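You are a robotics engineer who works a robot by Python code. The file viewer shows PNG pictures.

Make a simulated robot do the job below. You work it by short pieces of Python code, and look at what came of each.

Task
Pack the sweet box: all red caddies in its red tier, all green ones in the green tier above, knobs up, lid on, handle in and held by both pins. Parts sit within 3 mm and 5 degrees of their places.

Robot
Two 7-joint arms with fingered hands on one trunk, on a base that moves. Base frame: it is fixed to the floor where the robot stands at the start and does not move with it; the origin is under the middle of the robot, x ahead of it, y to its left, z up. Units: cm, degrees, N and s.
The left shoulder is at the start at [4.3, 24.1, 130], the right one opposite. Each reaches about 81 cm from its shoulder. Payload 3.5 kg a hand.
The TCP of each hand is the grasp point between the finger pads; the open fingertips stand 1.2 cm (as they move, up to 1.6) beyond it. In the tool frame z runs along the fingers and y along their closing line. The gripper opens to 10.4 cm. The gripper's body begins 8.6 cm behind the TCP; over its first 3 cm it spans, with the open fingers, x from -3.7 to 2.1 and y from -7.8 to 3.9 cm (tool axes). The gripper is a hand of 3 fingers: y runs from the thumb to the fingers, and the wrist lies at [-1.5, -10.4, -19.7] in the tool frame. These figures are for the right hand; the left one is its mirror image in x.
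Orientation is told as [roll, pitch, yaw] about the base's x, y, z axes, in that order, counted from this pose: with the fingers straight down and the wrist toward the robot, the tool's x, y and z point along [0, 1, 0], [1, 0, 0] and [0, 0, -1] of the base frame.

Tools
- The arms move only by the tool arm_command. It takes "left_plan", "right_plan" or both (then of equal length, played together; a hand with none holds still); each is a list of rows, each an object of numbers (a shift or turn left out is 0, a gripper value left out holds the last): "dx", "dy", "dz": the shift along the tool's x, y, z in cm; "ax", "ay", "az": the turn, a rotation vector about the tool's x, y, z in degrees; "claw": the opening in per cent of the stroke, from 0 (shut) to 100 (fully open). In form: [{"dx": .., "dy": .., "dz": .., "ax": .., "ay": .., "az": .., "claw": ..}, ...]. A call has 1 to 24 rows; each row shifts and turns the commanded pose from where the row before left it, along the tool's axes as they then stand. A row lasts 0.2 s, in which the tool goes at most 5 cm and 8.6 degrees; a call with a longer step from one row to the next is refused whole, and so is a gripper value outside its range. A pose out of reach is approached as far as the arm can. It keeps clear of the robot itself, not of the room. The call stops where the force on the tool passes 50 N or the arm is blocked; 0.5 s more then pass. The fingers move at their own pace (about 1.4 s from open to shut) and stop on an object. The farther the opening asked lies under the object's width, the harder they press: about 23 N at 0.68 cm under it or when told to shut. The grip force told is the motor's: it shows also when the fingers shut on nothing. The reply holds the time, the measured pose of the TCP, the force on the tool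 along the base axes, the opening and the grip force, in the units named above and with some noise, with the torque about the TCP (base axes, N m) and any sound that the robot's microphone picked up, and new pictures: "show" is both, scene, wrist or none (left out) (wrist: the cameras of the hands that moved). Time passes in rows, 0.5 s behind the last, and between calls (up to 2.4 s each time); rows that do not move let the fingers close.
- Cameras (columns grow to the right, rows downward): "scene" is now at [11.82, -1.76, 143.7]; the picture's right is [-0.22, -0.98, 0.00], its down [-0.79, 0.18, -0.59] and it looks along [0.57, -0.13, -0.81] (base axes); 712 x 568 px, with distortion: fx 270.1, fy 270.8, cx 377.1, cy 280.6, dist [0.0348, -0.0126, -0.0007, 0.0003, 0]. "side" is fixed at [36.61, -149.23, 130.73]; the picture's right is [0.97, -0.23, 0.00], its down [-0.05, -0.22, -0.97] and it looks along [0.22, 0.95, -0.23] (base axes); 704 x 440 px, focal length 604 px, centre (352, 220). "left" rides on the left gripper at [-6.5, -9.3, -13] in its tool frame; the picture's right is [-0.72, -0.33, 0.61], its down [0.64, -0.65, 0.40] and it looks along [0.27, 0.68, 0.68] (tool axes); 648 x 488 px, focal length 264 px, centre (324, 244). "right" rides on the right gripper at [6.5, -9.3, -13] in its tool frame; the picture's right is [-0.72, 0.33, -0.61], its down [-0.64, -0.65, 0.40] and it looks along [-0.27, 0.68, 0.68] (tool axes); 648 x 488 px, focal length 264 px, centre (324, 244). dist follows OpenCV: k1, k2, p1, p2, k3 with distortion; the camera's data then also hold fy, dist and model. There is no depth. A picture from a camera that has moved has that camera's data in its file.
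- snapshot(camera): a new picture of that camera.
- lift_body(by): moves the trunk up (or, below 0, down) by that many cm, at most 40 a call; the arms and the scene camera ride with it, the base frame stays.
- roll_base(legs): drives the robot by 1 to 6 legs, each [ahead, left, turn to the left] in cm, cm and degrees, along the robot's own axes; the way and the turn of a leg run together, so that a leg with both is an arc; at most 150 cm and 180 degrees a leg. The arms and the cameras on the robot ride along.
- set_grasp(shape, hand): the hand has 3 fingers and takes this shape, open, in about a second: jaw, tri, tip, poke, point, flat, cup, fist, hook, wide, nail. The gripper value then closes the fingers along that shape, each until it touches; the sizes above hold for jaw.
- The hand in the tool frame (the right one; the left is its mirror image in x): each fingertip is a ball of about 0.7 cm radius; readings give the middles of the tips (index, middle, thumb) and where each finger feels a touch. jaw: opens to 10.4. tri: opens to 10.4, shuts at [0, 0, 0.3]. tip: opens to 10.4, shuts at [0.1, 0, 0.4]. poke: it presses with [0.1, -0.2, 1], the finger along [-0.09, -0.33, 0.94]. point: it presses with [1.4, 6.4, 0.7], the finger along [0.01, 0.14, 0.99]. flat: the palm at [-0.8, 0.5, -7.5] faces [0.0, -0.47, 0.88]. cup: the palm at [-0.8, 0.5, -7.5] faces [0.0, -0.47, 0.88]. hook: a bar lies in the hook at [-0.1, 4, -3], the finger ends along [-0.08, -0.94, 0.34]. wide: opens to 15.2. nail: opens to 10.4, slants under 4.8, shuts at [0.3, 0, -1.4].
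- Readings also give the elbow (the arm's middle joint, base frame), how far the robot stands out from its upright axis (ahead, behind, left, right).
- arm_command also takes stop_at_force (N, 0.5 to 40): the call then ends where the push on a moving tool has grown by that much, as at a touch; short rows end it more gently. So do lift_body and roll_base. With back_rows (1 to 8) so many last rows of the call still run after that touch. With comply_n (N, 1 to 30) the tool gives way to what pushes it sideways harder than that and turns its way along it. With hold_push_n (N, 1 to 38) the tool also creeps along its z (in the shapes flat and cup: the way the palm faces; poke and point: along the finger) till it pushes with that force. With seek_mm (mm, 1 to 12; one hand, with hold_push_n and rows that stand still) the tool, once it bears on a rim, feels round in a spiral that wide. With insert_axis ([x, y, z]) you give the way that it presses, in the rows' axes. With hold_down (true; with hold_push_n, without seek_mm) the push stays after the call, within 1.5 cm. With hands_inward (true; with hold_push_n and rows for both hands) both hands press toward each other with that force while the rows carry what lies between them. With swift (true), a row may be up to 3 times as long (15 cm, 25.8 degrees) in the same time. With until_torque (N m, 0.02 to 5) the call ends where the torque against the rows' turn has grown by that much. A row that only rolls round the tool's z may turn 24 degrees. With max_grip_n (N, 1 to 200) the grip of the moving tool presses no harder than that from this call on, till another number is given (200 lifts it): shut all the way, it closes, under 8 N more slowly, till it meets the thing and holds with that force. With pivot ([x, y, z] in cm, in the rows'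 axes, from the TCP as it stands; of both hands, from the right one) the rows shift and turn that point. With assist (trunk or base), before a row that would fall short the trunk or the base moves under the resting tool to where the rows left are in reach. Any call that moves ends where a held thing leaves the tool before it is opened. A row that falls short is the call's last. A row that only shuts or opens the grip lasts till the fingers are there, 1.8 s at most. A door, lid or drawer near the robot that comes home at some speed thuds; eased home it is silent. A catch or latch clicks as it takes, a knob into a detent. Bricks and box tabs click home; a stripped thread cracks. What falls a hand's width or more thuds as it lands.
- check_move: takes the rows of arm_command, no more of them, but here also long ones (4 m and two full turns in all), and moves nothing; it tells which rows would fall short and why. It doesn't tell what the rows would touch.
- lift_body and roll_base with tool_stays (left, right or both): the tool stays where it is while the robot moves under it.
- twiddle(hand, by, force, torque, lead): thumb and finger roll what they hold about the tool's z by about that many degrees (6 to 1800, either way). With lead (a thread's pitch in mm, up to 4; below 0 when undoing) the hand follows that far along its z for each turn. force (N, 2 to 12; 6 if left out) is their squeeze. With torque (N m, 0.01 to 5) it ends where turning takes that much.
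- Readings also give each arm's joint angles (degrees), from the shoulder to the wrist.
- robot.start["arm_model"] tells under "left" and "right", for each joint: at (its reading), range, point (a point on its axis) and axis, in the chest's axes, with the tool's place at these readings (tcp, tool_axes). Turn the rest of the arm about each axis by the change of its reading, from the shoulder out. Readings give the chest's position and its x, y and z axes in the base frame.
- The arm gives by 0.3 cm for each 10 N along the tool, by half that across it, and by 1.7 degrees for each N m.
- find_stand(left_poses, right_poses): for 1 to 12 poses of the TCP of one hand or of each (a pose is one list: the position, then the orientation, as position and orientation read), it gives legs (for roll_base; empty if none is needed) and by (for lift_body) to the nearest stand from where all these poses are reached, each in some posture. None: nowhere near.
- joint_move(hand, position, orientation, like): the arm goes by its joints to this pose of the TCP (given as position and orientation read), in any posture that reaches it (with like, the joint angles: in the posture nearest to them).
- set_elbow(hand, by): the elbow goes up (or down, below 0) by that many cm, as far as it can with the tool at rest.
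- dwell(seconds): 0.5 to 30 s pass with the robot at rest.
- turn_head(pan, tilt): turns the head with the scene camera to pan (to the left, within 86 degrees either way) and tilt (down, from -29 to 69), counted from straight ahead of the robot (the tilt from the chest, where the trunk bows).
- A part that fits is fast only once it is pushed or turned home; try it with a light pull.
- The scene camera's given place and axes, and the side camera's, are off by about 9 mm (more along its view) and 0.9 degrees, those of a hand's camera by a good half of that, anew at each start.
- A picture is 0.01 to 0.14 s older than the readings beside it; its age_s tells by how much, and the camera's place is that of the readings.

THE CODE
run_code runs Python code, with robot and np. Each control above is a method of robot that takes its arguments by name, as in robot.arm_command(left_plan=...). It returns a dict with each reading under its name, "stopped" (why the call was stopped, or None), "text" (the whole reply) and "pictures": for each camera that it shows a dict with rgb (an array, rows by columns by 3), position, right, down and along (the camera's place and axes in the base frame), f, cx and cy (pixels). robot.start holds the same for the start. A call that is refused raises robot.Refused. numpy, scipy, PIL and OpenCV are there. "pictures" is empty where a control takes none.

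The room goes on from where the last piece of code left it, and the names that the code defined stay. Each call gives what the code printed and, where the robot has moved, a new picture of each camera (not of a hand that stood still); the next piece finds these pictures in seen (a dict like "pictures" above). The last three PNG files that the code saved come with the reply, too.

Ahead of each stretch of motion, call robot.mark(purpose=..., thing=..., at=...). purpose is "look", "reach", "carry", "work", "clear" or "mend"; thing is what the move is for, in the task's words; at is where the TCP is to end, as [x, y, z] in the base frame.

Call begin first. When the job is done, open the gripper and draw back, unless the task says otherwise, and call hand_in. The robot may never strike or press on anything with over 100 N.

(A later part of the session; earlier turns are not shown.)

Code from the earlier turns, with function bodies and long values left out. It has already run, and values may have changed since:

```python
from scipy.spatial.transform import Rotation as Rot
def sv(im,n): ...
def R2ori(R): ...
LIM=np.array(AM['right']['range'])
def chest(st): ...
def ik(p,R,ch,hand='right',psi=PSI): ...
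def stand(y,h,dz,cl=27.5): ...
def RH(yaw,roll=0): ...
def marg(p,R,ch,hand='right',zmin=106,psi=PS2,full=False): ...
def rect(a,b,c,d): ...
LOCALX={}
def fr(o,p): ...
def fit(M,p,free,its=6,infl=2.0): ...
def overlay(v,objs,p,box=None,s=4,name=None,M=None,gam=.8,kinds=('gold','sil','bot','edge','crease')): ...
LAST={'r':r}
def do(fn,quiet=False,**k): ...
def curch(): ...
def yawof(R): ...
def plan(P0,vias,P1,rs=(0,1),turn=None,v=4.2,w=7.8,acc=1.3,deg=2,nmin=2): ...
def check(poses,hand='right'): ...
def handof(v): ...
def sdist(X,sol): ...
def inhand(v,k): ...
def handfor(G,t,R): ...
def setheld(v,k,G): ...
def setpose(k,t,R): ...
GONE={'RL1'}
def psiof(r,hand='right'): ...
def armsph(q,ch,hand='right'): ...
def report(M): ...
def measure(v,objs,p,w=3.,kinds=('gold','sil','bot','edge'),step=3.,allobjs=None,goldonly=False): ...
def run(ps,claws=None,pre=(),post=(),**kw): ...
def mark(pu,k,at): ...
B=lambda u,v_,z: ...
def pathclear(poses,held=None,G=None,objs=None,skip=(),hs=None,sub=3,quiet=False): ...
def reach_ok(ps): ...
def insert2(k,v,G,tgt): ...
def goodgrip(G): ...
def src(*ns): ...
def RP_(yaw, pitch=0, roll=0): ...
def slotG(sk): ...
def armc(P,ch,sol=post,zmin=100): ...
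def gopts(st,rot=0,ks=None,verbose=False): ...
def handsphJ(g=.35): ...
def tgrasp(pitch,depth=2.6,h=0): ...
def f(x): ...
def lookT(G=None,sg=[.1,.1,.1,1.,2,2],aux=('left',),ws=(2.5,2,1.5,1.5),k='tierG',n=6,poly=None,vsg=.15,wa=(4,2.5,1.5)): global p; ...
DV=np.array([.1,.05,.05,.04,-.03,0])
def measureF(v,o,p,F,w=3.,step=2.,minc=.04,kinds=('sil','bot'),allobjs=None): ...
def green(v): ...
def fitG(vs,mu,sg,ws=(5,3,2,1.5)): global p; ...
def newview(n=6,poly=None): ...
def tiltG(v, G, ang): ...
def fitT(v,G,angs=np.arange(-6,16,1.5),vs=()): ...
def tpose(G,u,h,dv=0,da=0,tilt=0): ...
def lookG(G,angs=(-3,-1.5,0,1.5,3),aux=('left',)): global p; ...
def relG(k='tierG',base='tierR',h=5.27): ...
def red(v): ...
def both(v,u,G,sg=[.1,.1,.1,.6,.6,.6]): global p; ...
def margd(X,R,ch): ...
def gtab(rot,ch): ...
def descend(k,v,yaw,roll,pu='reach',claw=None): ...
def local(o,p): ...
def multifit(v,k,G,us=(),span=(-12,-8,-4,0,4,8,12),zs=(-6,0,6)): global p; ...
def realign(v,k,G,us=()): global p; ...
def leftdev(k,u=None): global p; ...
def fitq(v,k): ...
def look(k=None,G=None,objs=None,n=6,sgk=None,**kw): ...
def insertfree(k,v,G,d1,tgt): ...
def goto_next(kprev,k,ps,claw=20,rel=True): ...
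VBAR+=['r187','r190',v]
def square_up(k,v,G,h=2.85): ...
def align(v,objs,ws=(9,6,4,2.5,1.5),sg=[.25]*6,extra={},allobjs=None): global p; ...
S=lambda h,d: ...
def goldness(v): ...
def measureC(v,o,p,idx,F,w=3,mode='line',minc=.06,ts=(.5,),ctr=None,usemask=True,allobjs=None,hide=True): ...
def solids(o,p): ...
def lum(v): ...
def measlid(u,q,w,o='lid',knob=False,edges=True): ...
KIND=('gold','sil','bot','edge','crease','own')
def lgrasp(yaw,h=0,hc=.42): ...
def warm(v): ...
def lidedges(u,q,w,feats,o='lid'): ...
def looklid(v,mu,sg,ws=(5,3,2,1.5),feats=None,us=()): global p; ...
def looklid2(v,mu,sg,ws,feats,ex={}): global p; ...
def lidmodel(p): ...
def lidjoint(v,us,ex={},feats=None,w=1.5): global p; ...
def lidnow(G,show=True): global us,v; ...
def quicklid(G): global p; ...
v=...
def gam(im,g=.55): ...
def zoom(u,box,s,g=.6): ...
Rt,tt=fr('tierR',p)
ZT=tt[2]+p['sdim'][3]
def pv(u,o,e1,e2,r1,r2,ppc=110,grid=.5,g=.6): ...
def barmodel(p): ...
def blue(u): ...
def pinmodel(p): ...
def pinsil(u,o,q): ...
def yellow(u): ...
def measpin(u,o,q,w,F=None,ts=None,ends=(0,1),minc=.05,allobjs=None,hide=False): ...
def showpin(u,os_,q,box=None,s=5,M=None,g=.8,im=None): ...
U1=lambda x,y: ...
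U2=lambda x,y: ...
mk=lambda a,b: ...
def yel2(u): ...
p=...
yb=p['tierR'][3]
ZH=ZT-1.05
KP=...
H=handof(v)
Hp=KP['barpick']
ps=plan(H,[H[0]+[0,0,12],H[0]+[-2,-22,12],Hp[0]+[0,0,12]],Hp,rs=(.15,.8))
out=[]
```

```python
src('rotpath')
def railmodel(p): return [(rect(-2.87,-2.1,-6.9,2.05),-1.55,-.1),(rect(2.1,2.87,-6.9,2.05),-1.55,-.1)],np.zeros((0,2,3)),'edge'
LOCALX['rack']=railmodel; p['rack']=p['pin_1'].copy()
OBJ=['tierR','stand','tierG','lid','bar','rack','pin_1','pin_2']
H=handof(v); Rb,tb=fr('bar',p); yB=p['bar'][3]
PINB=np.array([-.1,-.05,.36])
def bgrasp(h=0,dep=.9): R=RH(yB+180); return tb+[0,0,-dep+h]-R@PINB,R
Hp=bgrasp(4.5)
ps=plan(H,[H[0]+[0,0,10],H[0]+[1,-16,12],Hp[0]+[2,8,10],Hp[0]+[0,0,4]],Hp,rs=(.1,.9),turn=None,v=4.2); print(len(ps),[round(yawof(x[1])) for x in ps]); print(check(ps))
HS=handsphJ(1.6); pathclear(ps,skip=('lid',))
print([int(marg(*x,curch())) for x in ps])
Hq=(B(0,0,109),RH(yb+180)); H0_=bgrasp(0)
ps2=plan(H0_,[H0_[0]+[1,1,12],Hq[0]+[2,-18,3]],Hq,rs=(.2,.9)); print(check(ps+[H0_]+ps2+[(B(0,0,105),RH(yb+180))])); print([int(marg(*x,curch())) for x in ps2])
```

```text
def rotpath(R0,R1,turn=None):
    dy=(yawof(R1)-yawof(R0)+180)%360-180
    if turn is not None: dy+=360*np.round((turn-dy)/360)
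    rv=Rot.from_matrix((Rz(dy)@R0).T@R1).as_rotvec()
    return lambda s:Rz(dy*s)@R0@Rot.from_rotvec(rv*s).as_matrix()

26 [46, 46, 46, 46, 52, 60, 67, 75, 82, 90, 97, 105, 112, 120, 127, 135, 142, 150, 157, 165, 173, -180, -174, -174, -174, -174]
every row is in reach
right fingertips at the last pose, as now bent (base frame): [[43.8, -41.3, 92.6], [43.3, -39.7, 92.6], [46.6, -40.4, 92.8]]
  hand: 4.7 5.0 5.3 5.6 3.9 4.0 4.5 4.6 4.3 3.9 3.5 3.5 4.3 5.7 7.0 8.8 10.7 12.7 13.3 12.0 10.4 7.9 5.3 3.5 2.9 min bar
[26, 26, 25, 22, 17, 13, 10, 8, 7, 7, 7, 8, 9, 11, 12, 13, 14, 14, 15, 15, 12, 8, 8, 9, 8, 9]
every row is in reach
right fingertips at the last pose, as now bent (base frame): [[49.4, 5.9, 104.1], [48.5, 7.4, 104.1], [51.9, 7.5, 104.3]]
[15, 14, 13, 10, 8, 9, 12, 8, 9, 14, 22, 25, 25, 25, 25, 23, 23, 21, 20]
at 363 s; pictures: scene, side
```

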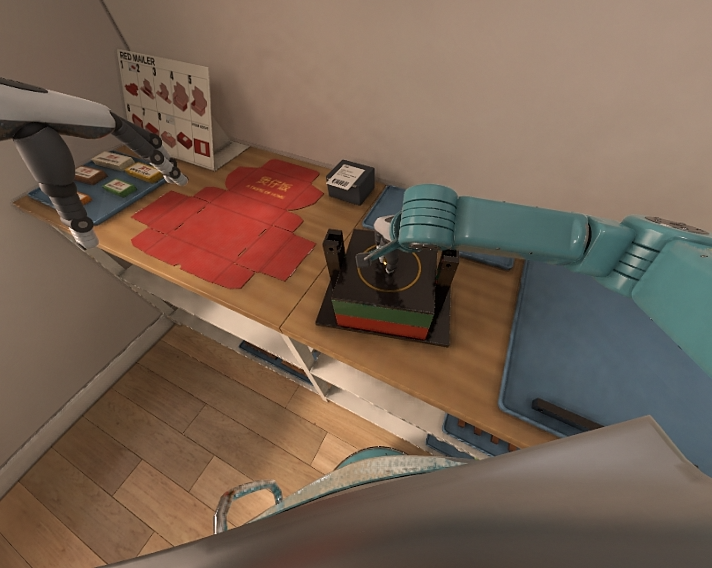

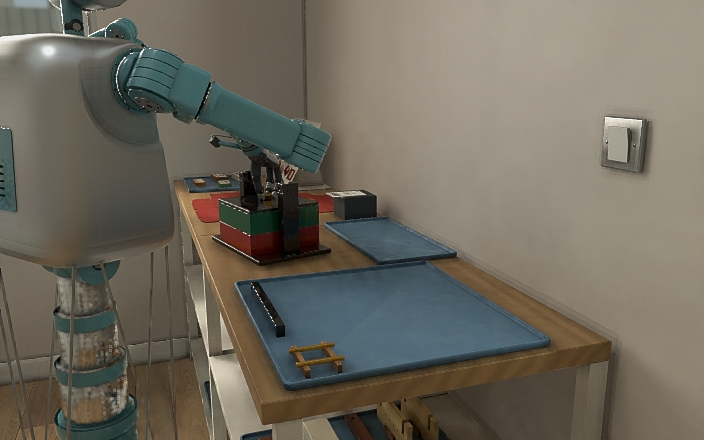

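```python
print(LIM)
def track(ps,step=2,objs=None):
    b,psi=psiof(LAST['r']); sol=[s for o in (objs or OBJ) for s in solids(o,p)]; PS_=np.arange(-150,30,2.)
    for i,P_ in enumerate(ps):
        o=ik(*P_,curch(),'right',np.radians(PS_))
        if o is None: print(i,'none'); continue
        Q,mg,el=o; ok=mg[b]>min(4,mg[b].max()-.5); j=np.where(ok)[0][np.abs(PS_[ok]-psi).argmin()]; psi=PS_[j]; s=armsph(Q[b,j],curch())
        if i%step==0 or i==len(ps)-1: print(i,np.round(P_[0]),'psi',psi,'m %d'%mg[b,j],np.round(Q[b,j]).astype(int),'el',np.round(el[j]),'clear %.1f'%(sdist(s[:,:3],sol)-s[:,3]).min(),'zmin %.0f'%(s[:,2]-s[:,3]).min())
track(ps+[H0_]+ps2+[(B(0,0,105),RH(yb+180))],3)
```

```text
[[ -66.  170.]
 [ -23.  147.]
 [-147.  147.]
 [   2.  144.]
 [-164.  164.]
 [-115.  115.]
 [-172.  172.]]
0 [ 50.   7. 100.] psi -72.0 m 26 [ 63  36 -73 117  31 -87  72] el [ 55. -27. 117.] clear 7.8 zmin 110
3 [ 50.   6. 106.] psi -72.0 m 21 [ 68  37 -70 122  39 -93  71] el [ 56. -27. 119.] clear 10.5 zmin 112
6 [ 51.  -1. 111.] psi -72.0 m 10 [ 67  56 -56 134  59 -83  47] el [ 57. -36. 122.] clear 16.3 zmin 115
9 [ 51.  -9. 111.] psi -72.0 m 7 [ 42  72 -30 137  81 -70  11] el [ 54. -46. 123.] clear 18.5 zmin 116
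12 [ 50. -15. 110.] psi -72.0 m 9 [  0  75  12 134 101 -72 -28] el [ 50. -51. 122.] clear 19.1 zmin 115
15 [ 49. -22. 108.] psi -72.0 m 13 [-23  72  32 130 112 -84 -59] el [ 47. -53. 121.] clear 18.3 zmin 114
18 [ 48. -28. 105.] psi -72.0 m 15 [-34  67  39 129 113 -99 -84] el [ 45. -55. 120.] clear 20.2 zmin 113
21 [ 46. -36. 101.] psi -76.0 m 4 [ -48   61   45  129  104 -110 -113] el [ 41. -57. 120.] clear 22.8 zmin 113
24 [ 45. -41.  94.] psi -80.0 m 6 [ -52   53   38  124   88 -109 -131] el [ 37. -58. 118.] clear 19.4 zmin 109
27 [ 45. -41.  89.] psi -80.0 m 9 [ -46   51   27  118   80 -105 -135] el [ 36. -57. 116.] clear 14.3 zmin 104
30 [ 46. -40.  94.] psi -80.0 m 7 [ -49   55   36  124   89 -108 -129] el [ 38. -58. 118.] clear 19.3 zmin 109
33 [ 48. -32. 103.] psi -80.0 m 7 [ -38   72   35  128  109 -107 -111] el [ 46. -55. 122.] clear 18.8 zmin 115
36 [ 50. -22. 108.] psi -80.0 m 9 [  58   74  -53  119  119 -105 -100] el [ 55. -45. 125.] clear 16.6 zmin 118
39 [ 51. -10. 110.] psi -80.0 m 8 [  82   52  -74  101  121 -106  -99] el [ 58. -33. 126.] clear 17.3 zmin 119
42 [ 51.   2. 110.] psi -80.0 m 6 [  87   28  -78   74  118 -109 -105] el [ 56. -21. 127.] clear 13.9 zmin 120
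45 [ 50.   7. 109.] psi -80.0 m 5 [  88   17  -79   58  115 -110 -110] el [ 54. -15. 127.] clear 14.2 zmin 120
46 [ 50.   7. 105.] psi -80.0 m 8 [  84   16  -80   57  112 -107 -112] el [ 53. -15. 125.] clear 12.2 zmin 118
at 363 s; pictures: none, as the robot has not moved
```

```python
sv(pv('r174',np.r_[tb[:2],88.0],Rb[:,1],Rb[:,0],(-14,16),(-9,5),40,1,.9),'a.png')
```

```text
at 363 s; pictures: a.png
```

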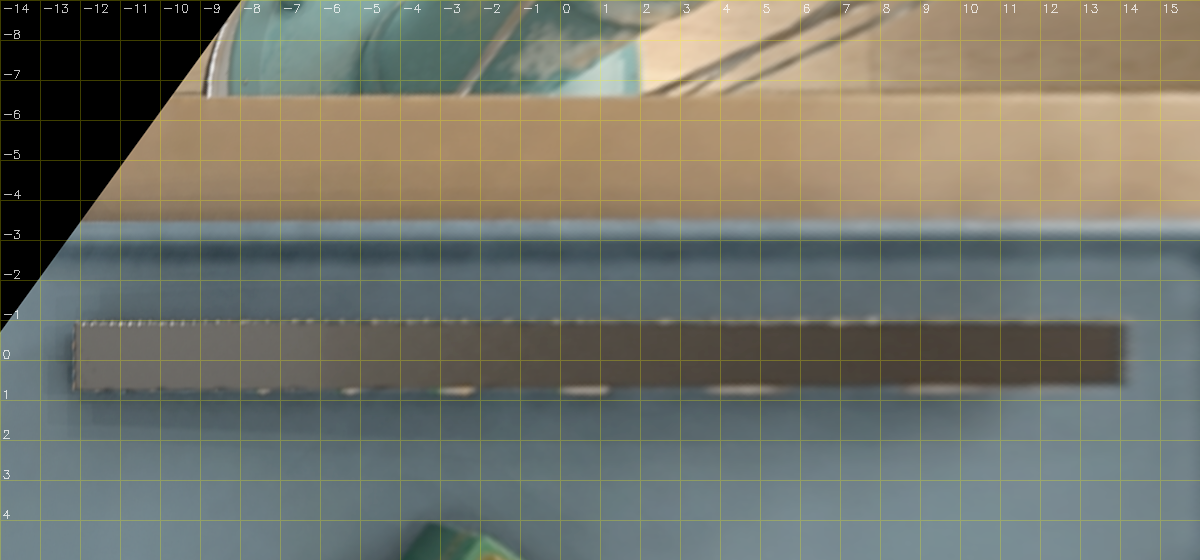

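```python
H=handof(v); setpose('lid',*fr('lid',p)[::-1])
mark('clear','lid',H[0]+[0,0,.25])
r=do('arm_command',quiet=True,right_plan=[{'dz':-.25,'claw':30},{'claw':30}]); print(r['stopped'],r['right_opening'],r['right_force'],r['right_position'])
H=(H[0]+[0,0,.05],H[1]); Hp=bgrasp(4.2)
ps=plan(H,[H[0]+[0,0,9],H[0]+[4,-14,12],Hp[0]+[6,10,9],Hp[0]+[.5,0,4]],Hp,rs=(.1,.9),v=4.2); print(len(ps)); HS=handsphJ(1.6); pathclear(ps,skip=('lid',)); ok=reach_ok(ps)
if ok and r['right_opening']>2.7:
    mark('reach','handle',bgrasp(0)[0]); r=run(ps,[33]*4+[30]*(len(ps)-5))
    v=newview(); overlay(v,['bar'],p,(0,0,648,488),2,'a.png',kinds=KIND)
```

```text
None 2.38 [0.0, -0.4, 2.7] [49.96, 7.16, 100.19]
26
  hand: 4.7 5.0 5.3 5.2 3.4 3.8 4.3 4.2 3.8 3.2 3.0 3.7 5.0 6.3 8.0 9.8 11.7 12.7 11.6 10.4 9.1 7.2 4.9 3.2 2.6 min bar
at 364 s; pictures: scene, right, side
```

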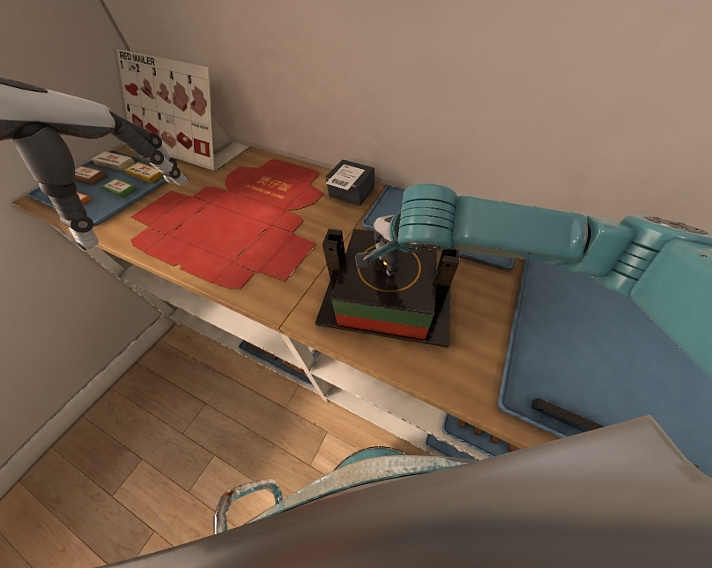

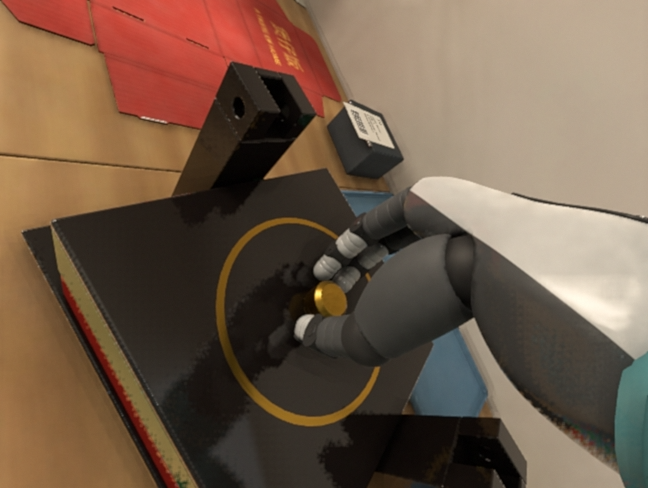

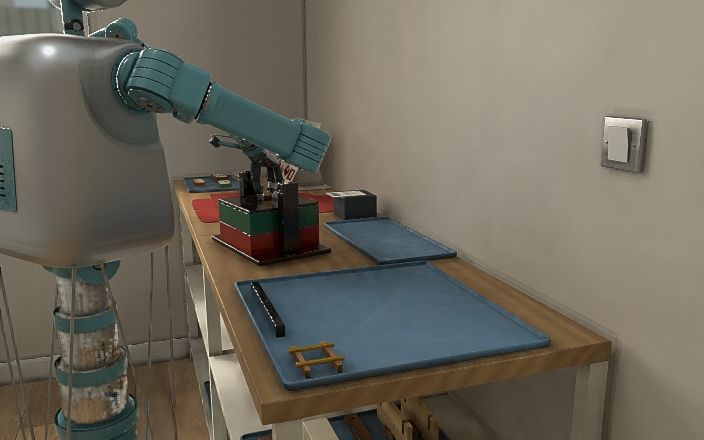

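```python
print(LAST['r']['right_fingertips'],LAST['r'].get('right_touch'),LAST['r']['right_grip_force'])
mark('reach','handle',bgrasp(0)[0]); r=run(ps,[34]*4+[30]*(len(ps)-5))
v=newview(); overlay(v,['bar'],p,(0,0,648,488),2,'a.png',kinds=KIND)
```

```text
[[0.6, 1.63, 0.41], [-1.1, 2.0, 0.42], [-0.01, -2.13, 0.29]] [[1.03, 1.81, 1.24], None, [0.24, -2.41, 1.24]] 0.1
arm_command t 369.6 stop None | [44.84, -40.57, 93.05] [0.2, 0.3, -174.3] F [0.1, 0.8, -0.7] open 3.08 grip 0.0 
   q [39.7, 103.8, -86.1, 123.4, 106.2, -65.0, -135.4] elb [47.14, -54.94, 133.72] tips [[0.64, 2.27, 0.39], [-1.08, 2.23, 0.36], [0.02, -2.38, 0.3]] chest [10.0, -15.49, 130.21]
   > right joints allow a turn about the tool's z of: [160.0, -80.0]
at 370 s; pictures: scene, right, side, a.png
```

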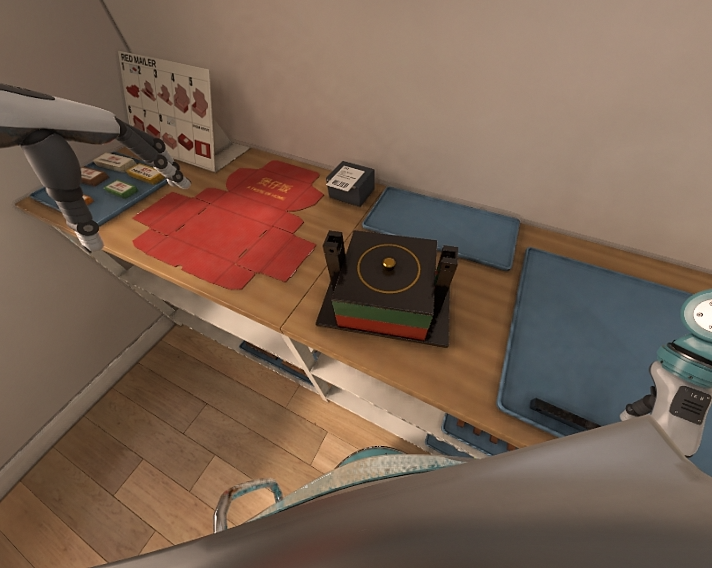

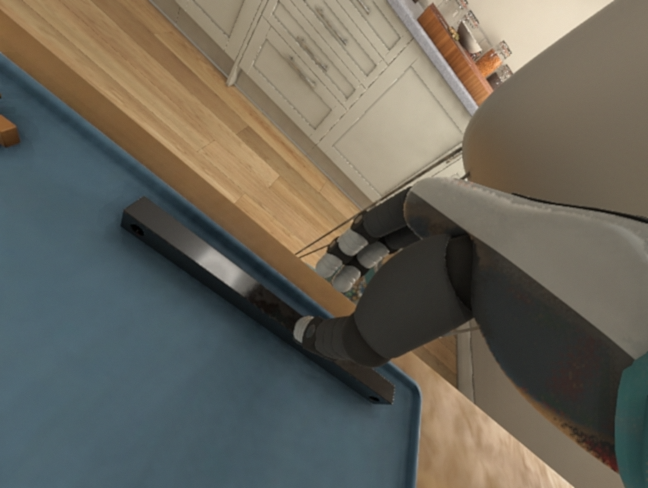

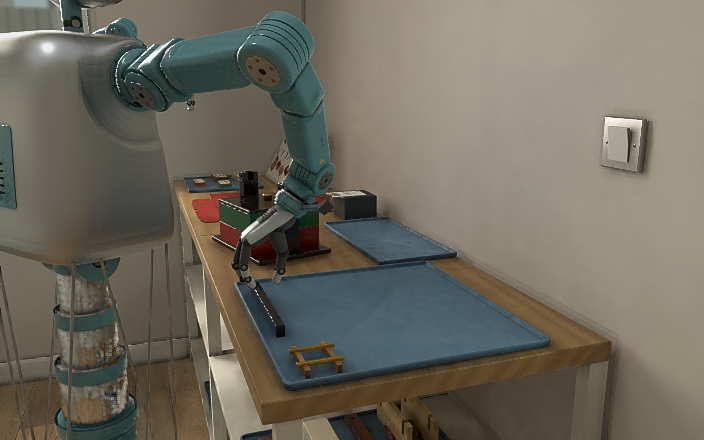

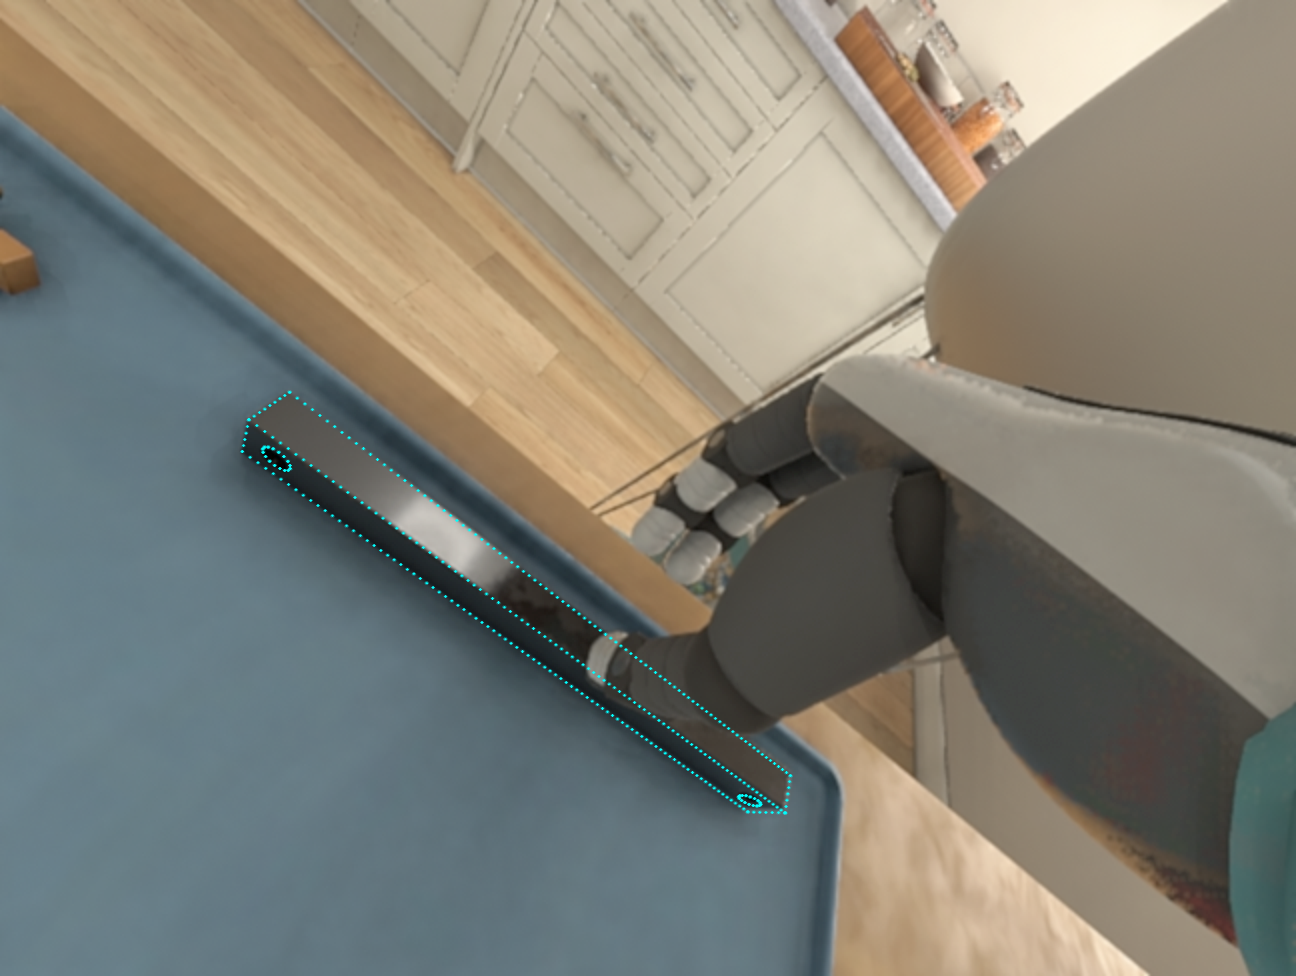

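```python
def measbar(u,q,w,holes=True,allobjs=None,kinds=('sil','bot','crease')):
    M=measure(u,['bar'],q,w,kinds=kinds,allobjs=allobjs or ['bar'])
    return M
for w in (3,2,1.5):
    M=measbar(v,p,w); p,SD=fit(M,p,{'v_'+v:(DV,[.2]*6)})
report(M); print(p['v_'+v]); VBAR.append(v); H=handof(v); print(H[0],R2ori(H[1]),inhand(v,'bar')[0])
Hg=bgrasp(0); ps=plan(H,[Hg[0]+[0,0,2.2]],Hg,rs=(0,.6),acc=.8); HS=handsphJ(1.55); pathclear(ps); ok=reach_ok(ps)
if ok:
    r=run(ps); v=newview()
    for w in (4,2.5,1.5,1.5):
        M=measbar(v,p,w); p,SD=fit(M,p,{'v_'+v:(DV,[.2]*6)})
    report(M); print(p['v_'+v]); G=inhand(v,'bar'); print(G[0],Rot.from_matrix(G[1]@np.linalg.inv(bgrasp(0)[1].T@Rb)).as_rotvec(degrees=True))
    overlay(v,['bar'],p,(60,100,500,460),3,'a.png',kinds=KIND)
```

```text
r294/bar:251+0g/0.23
[ 0.07  0.09  0.04 -0.06  0.18  0.25]
[ 44.79 -40.46  93.2 ] [   0.14    0.18 -174.47] [ 0.11 -0.36  3.74]
  hand: 2.3 1.3 0.7 0.8 0.8 min bar
arm_command t 371.0 stop None | [45.14, -40.81, 88.7] [0.0, -0.3, -173.9] F [0.4, -0.4, 0.7] open 3.08 grip 0.1 
   q [37.1, 96.8, -88.7, 116.0, 104.9, -61.2, -137.8] elb [48.81, -53.5, 130.61] tips [[0.64, 2.27, 0.39], [-1.08, 2.23, 0.36], [0.02, -2.38, 0.3]] chest [10.0, -15.47, 130.22]
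   > right joints allow a turn about the tool's z of: [130.0, -100.0]
    r295/bar:247+0g/0.26
[ 0.13 -0.08  0.11 -0.08  0.15  0.15]
[-0.11 -0.11 -0.7 ] [ 0.39  0.11 -0.14]
at 371 s; pictures: scene, right, side, a.png
```

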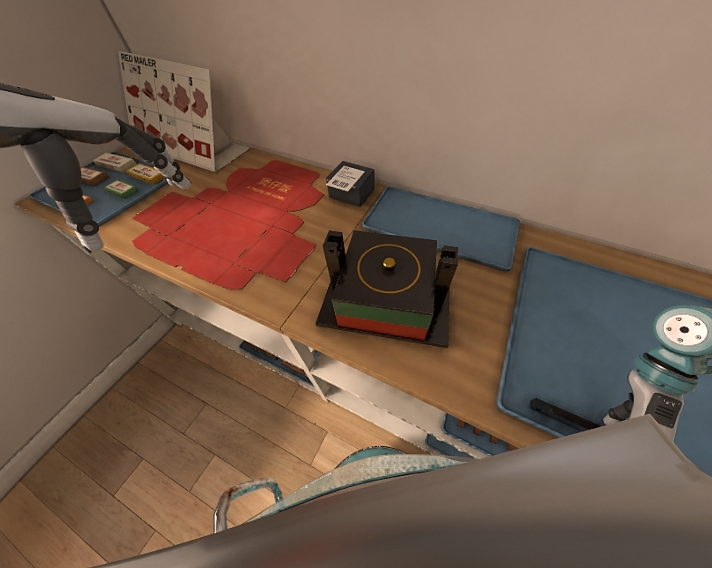

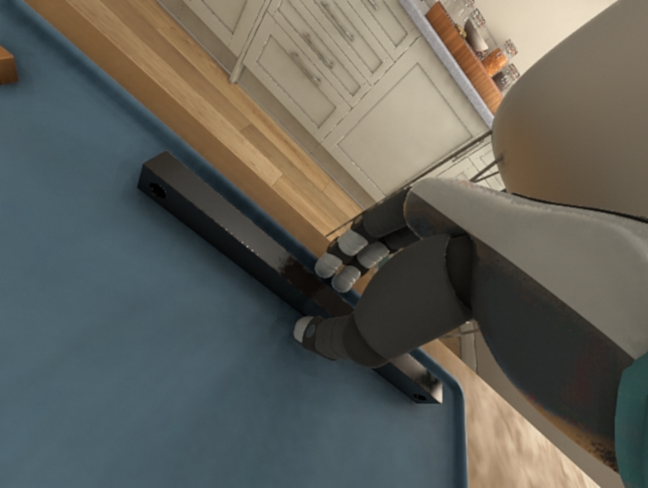

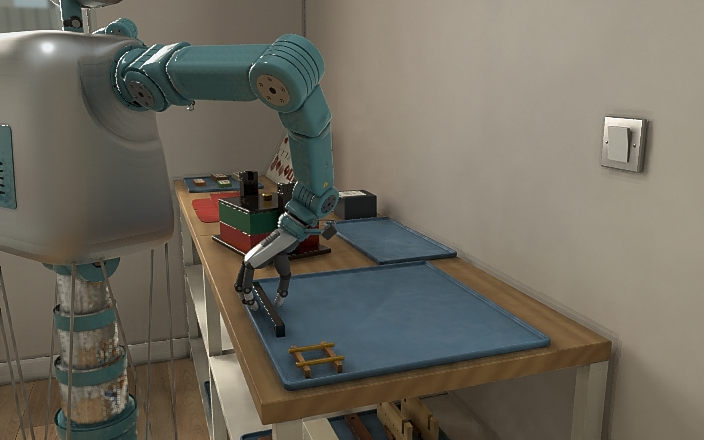

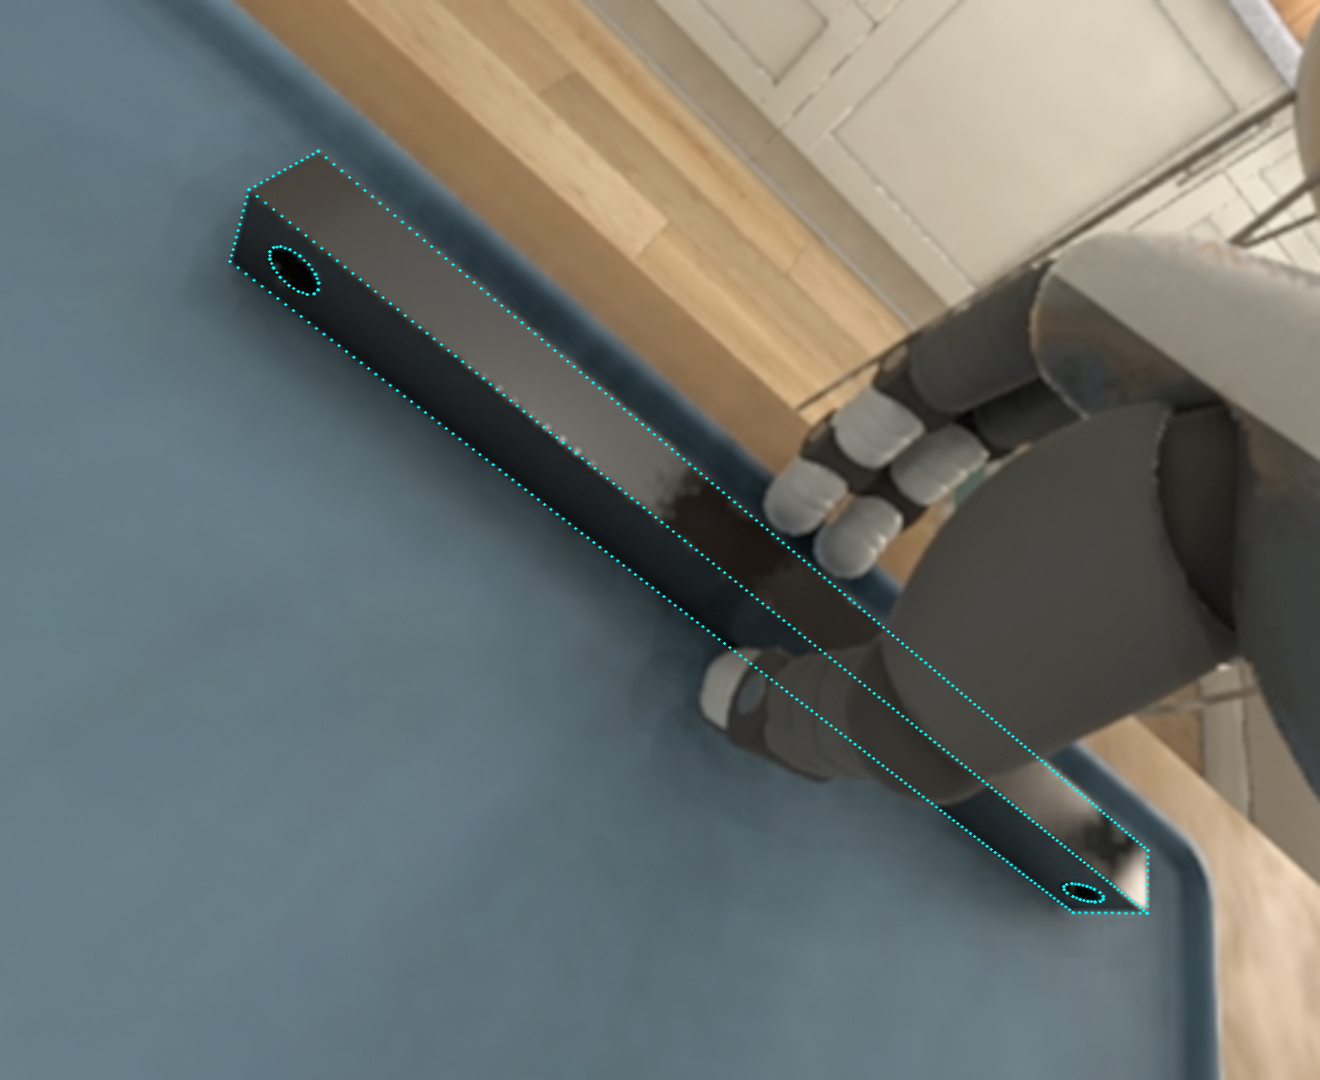

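```python
VBAR.append(v); p['bar@0']=p['bar'].copy()
r=do('arm_command',right_plan=[{'claw':0}],max_grip_n=15)
DVB=p['v_'+v].copy(); v=newview(); p['v_'+v]=DVB.copy(); setpose('bar',*fr('bar',p)[::-1]); GONE.add('bar'); mu=p['bar'].copy()
def lookbar(v,mu,sg=[.2,.2,.2,3,3,3],ws=(4,2.5,1.5,1.5),allobjs=None):
    global p
    for w in ws:
        M=measbar(v,p,w,allobjs=allobjs); p,SD=fit(M,p,{'bar':(mu,sg)})
    report(M); G=inhand(v,'bar'); print('   bar',p['bar'],'sd',SD['bar'],'in hand',G[0],Rot.from_matrix(G[1]@(RH(180).T)).as_rotvec(degrees=True) if False else Rot.from_matrix(G[1]@RH(180)).as_rotvec(degrees=True)); return G
G=lookbar(v,mu)
overlay(v,['bar'],p,(60,100,500,460),3,'a.png',kinds=KIND)
```

```text
arm_command t 372.4 stop None | [45.17, -40.81, 88.69] [0.0, -0.3, -173.9] F [0.12, -0.19, -0.02] open 1.17 grip 14.6 
   q [37.1, 96.8, -88.7, 116.0, 104.9, -61.2, -137.8] elb [48.81, -53.5, 130.61] tips [[0.53, 1.05, 0.4], [-1.07, 1.11, 0.37], [-0.02, -1.55, 0.29]] chest [10.02, -15.47, 130.21]
   > right_touch: [[0.6, 0.72, 0.31], [-1.06, 0.56, 0.38], [0.0, -0.89, 0.27]]
   > right joints allow a turn about the tool's z of: [130.0, -100.0]
    r296/bar:253+0g/0.22
   bar [ 45.38 -40.31  89.65   5.79  -1.58  -0.03] sd [0.03 0.05 0.04 0.23 0.35 0.43] in hand [-0.32 -0.32 -0.88] [0.23 1.7  0.07]
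at 372 s; pictures: scene, right, side, a.png
```

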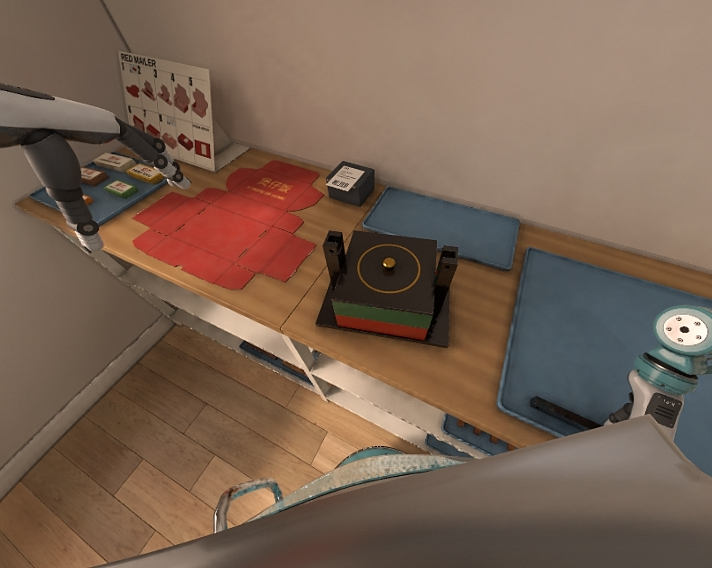

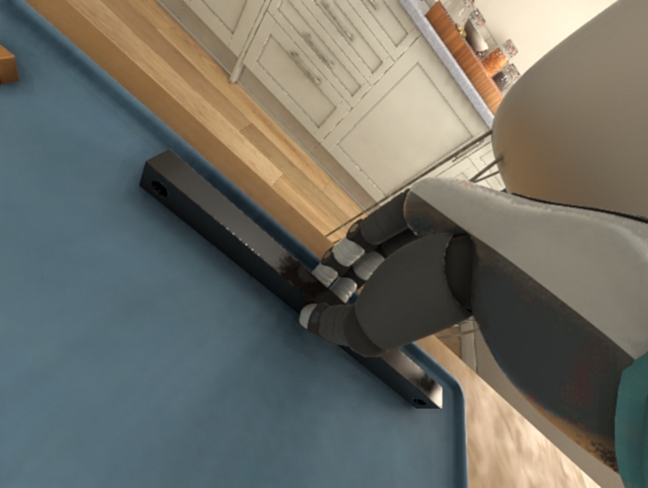

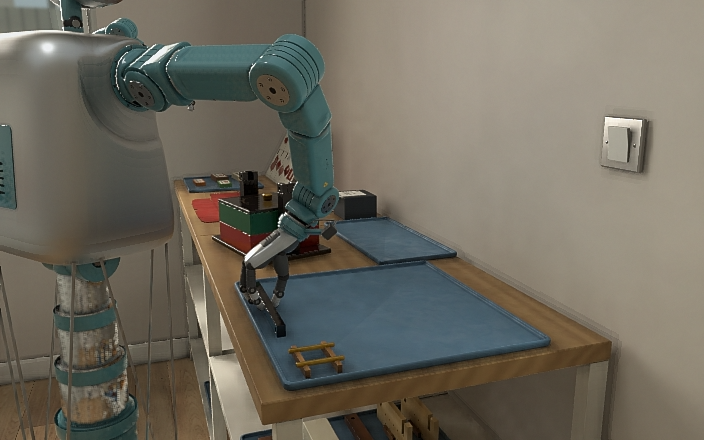

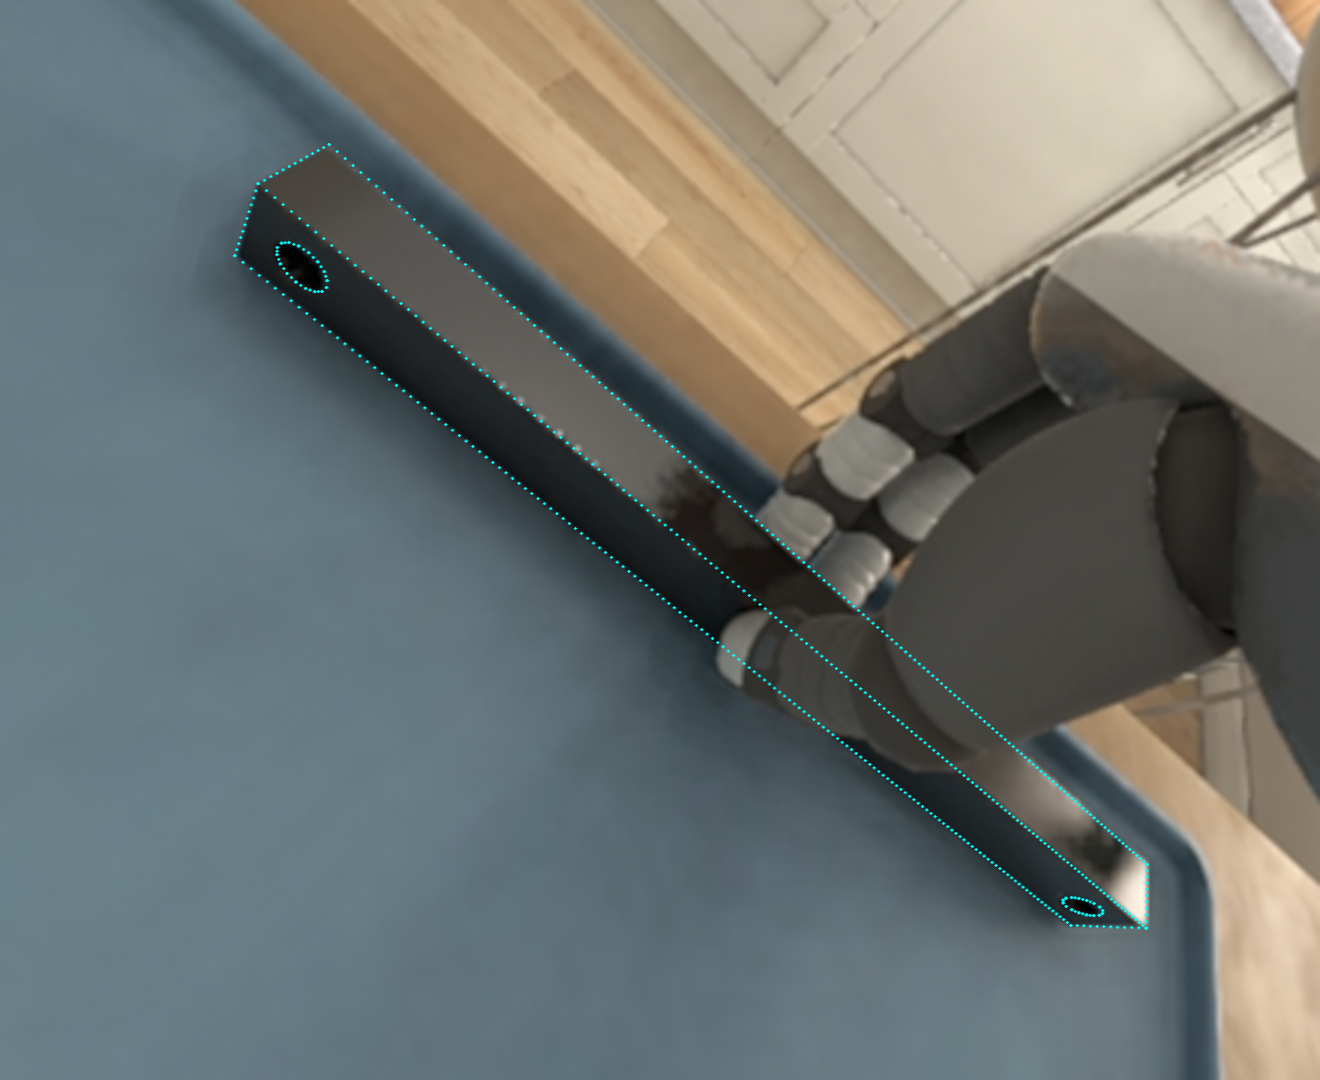

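```python
G=lookbar(v,mu,[.2,.2,.02,3,.1,.3],(2,1.5))
H=handof(v); BT=B(0,0,ZT)
Hh=handfor(G,BT+[0,0,2.1+1.4],Rt); print(Hh[0],R2ori(Hh[1]))
ps=plan(H,[H[0]+[.5,.5,10],H[0]+[7,8,21.5],Hh[0]+[2,-12,2.6],Hh[0]+[0,-1,1.5]],Hh,rs=(.15,.85),v=4.0,acc=.9); print(len(ps))
HS=handsphJ(.6); cl=pathclear(ps,'bar',G); ok=reach_ok(ps); print(np.round([x[0] for x in ps],1)[::2])
if ok and cl[2:].min()>1.2:
    mark('carry','handle',handfor(G,BT,Rt)[0]); r=run(ps,post=[{}])
    v=newview(); setheld(v,'bar',G); overlay(v,OBJ[:5],p,(0,0,648,488),2.5,'a.png',kinds=KIND)
```

```text
r296/bar:251+0g/0.28
   bar [ 45.28 -40.53  89.47   4.79  -0.05  -0.26] sd [0.01 0.03 0.02 0.08 0.09 0.24] in hand [-0.11 -0.2  -0.71] [0.62 0.19 1.07]
[ 50.17   6.65 108.43] [  -0.2    -0.62 -157.95]
22
  hand: 11.0 11.4 12.2 14.3 17.1 17.9 19.5 19.7 17.5 15.3 12.1 8.9 5.8 4.1 4.1 4.0 3.7 3.6 5.2 6.7 6.4 min stand
  held: 6.8 6.9 6.9 7.1 7.5 8.7 11.7 12.6 9.6 6.4 4.1 3.6 3.6 3.7 3.8 3.7 3.4 3.0 2.4 1.7 1.4 min stand
[[ 45.1 -40.7  88.8]
 [ 45.2 -40.6  90.4]
 [ 45.8 -39.9  95.3]
 [ 47.7 -37.7 102.2]
 [ 50.5 -33.2 107.5]
 [ 51.8 -26.1 110. ]
 [ 52.1 -18.4 110.7]
 [ 52.  -10.7 110.8]
 [ 51.6  -3.1 110.7]
 [ 50.6   3.4 110. ]
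 [ 50.2   6.4 108.7]]
arm_command t 377.1 stop None | [49.96, 6.62, 108.32] [0.0, -0.1, -157.7] F [-0.4, 0.1, -1.8] open 0.95 grip 14.8 
   q [88.9, 17.2, -84.9, 58.5, 118.2, -107.0, -112.3] elb [53.81, -15.42, 128.25] tips [[0.53, 1.05, 0.4], [-1.11, 1.13, 0.55], [-0.04, -1.39, 0.3]] chest [10.0, -15.47, 130.26]
   > right_touch: [[0.66, 0.71, 0.42], [-1.11, 0.55, 0.38], [-0.19, -0.94, 0.29]]
   > right joints allow a turn about the tool's z of: [260.0, -70.0]
at 377 s; pictures: scene, right, side, a.png
```

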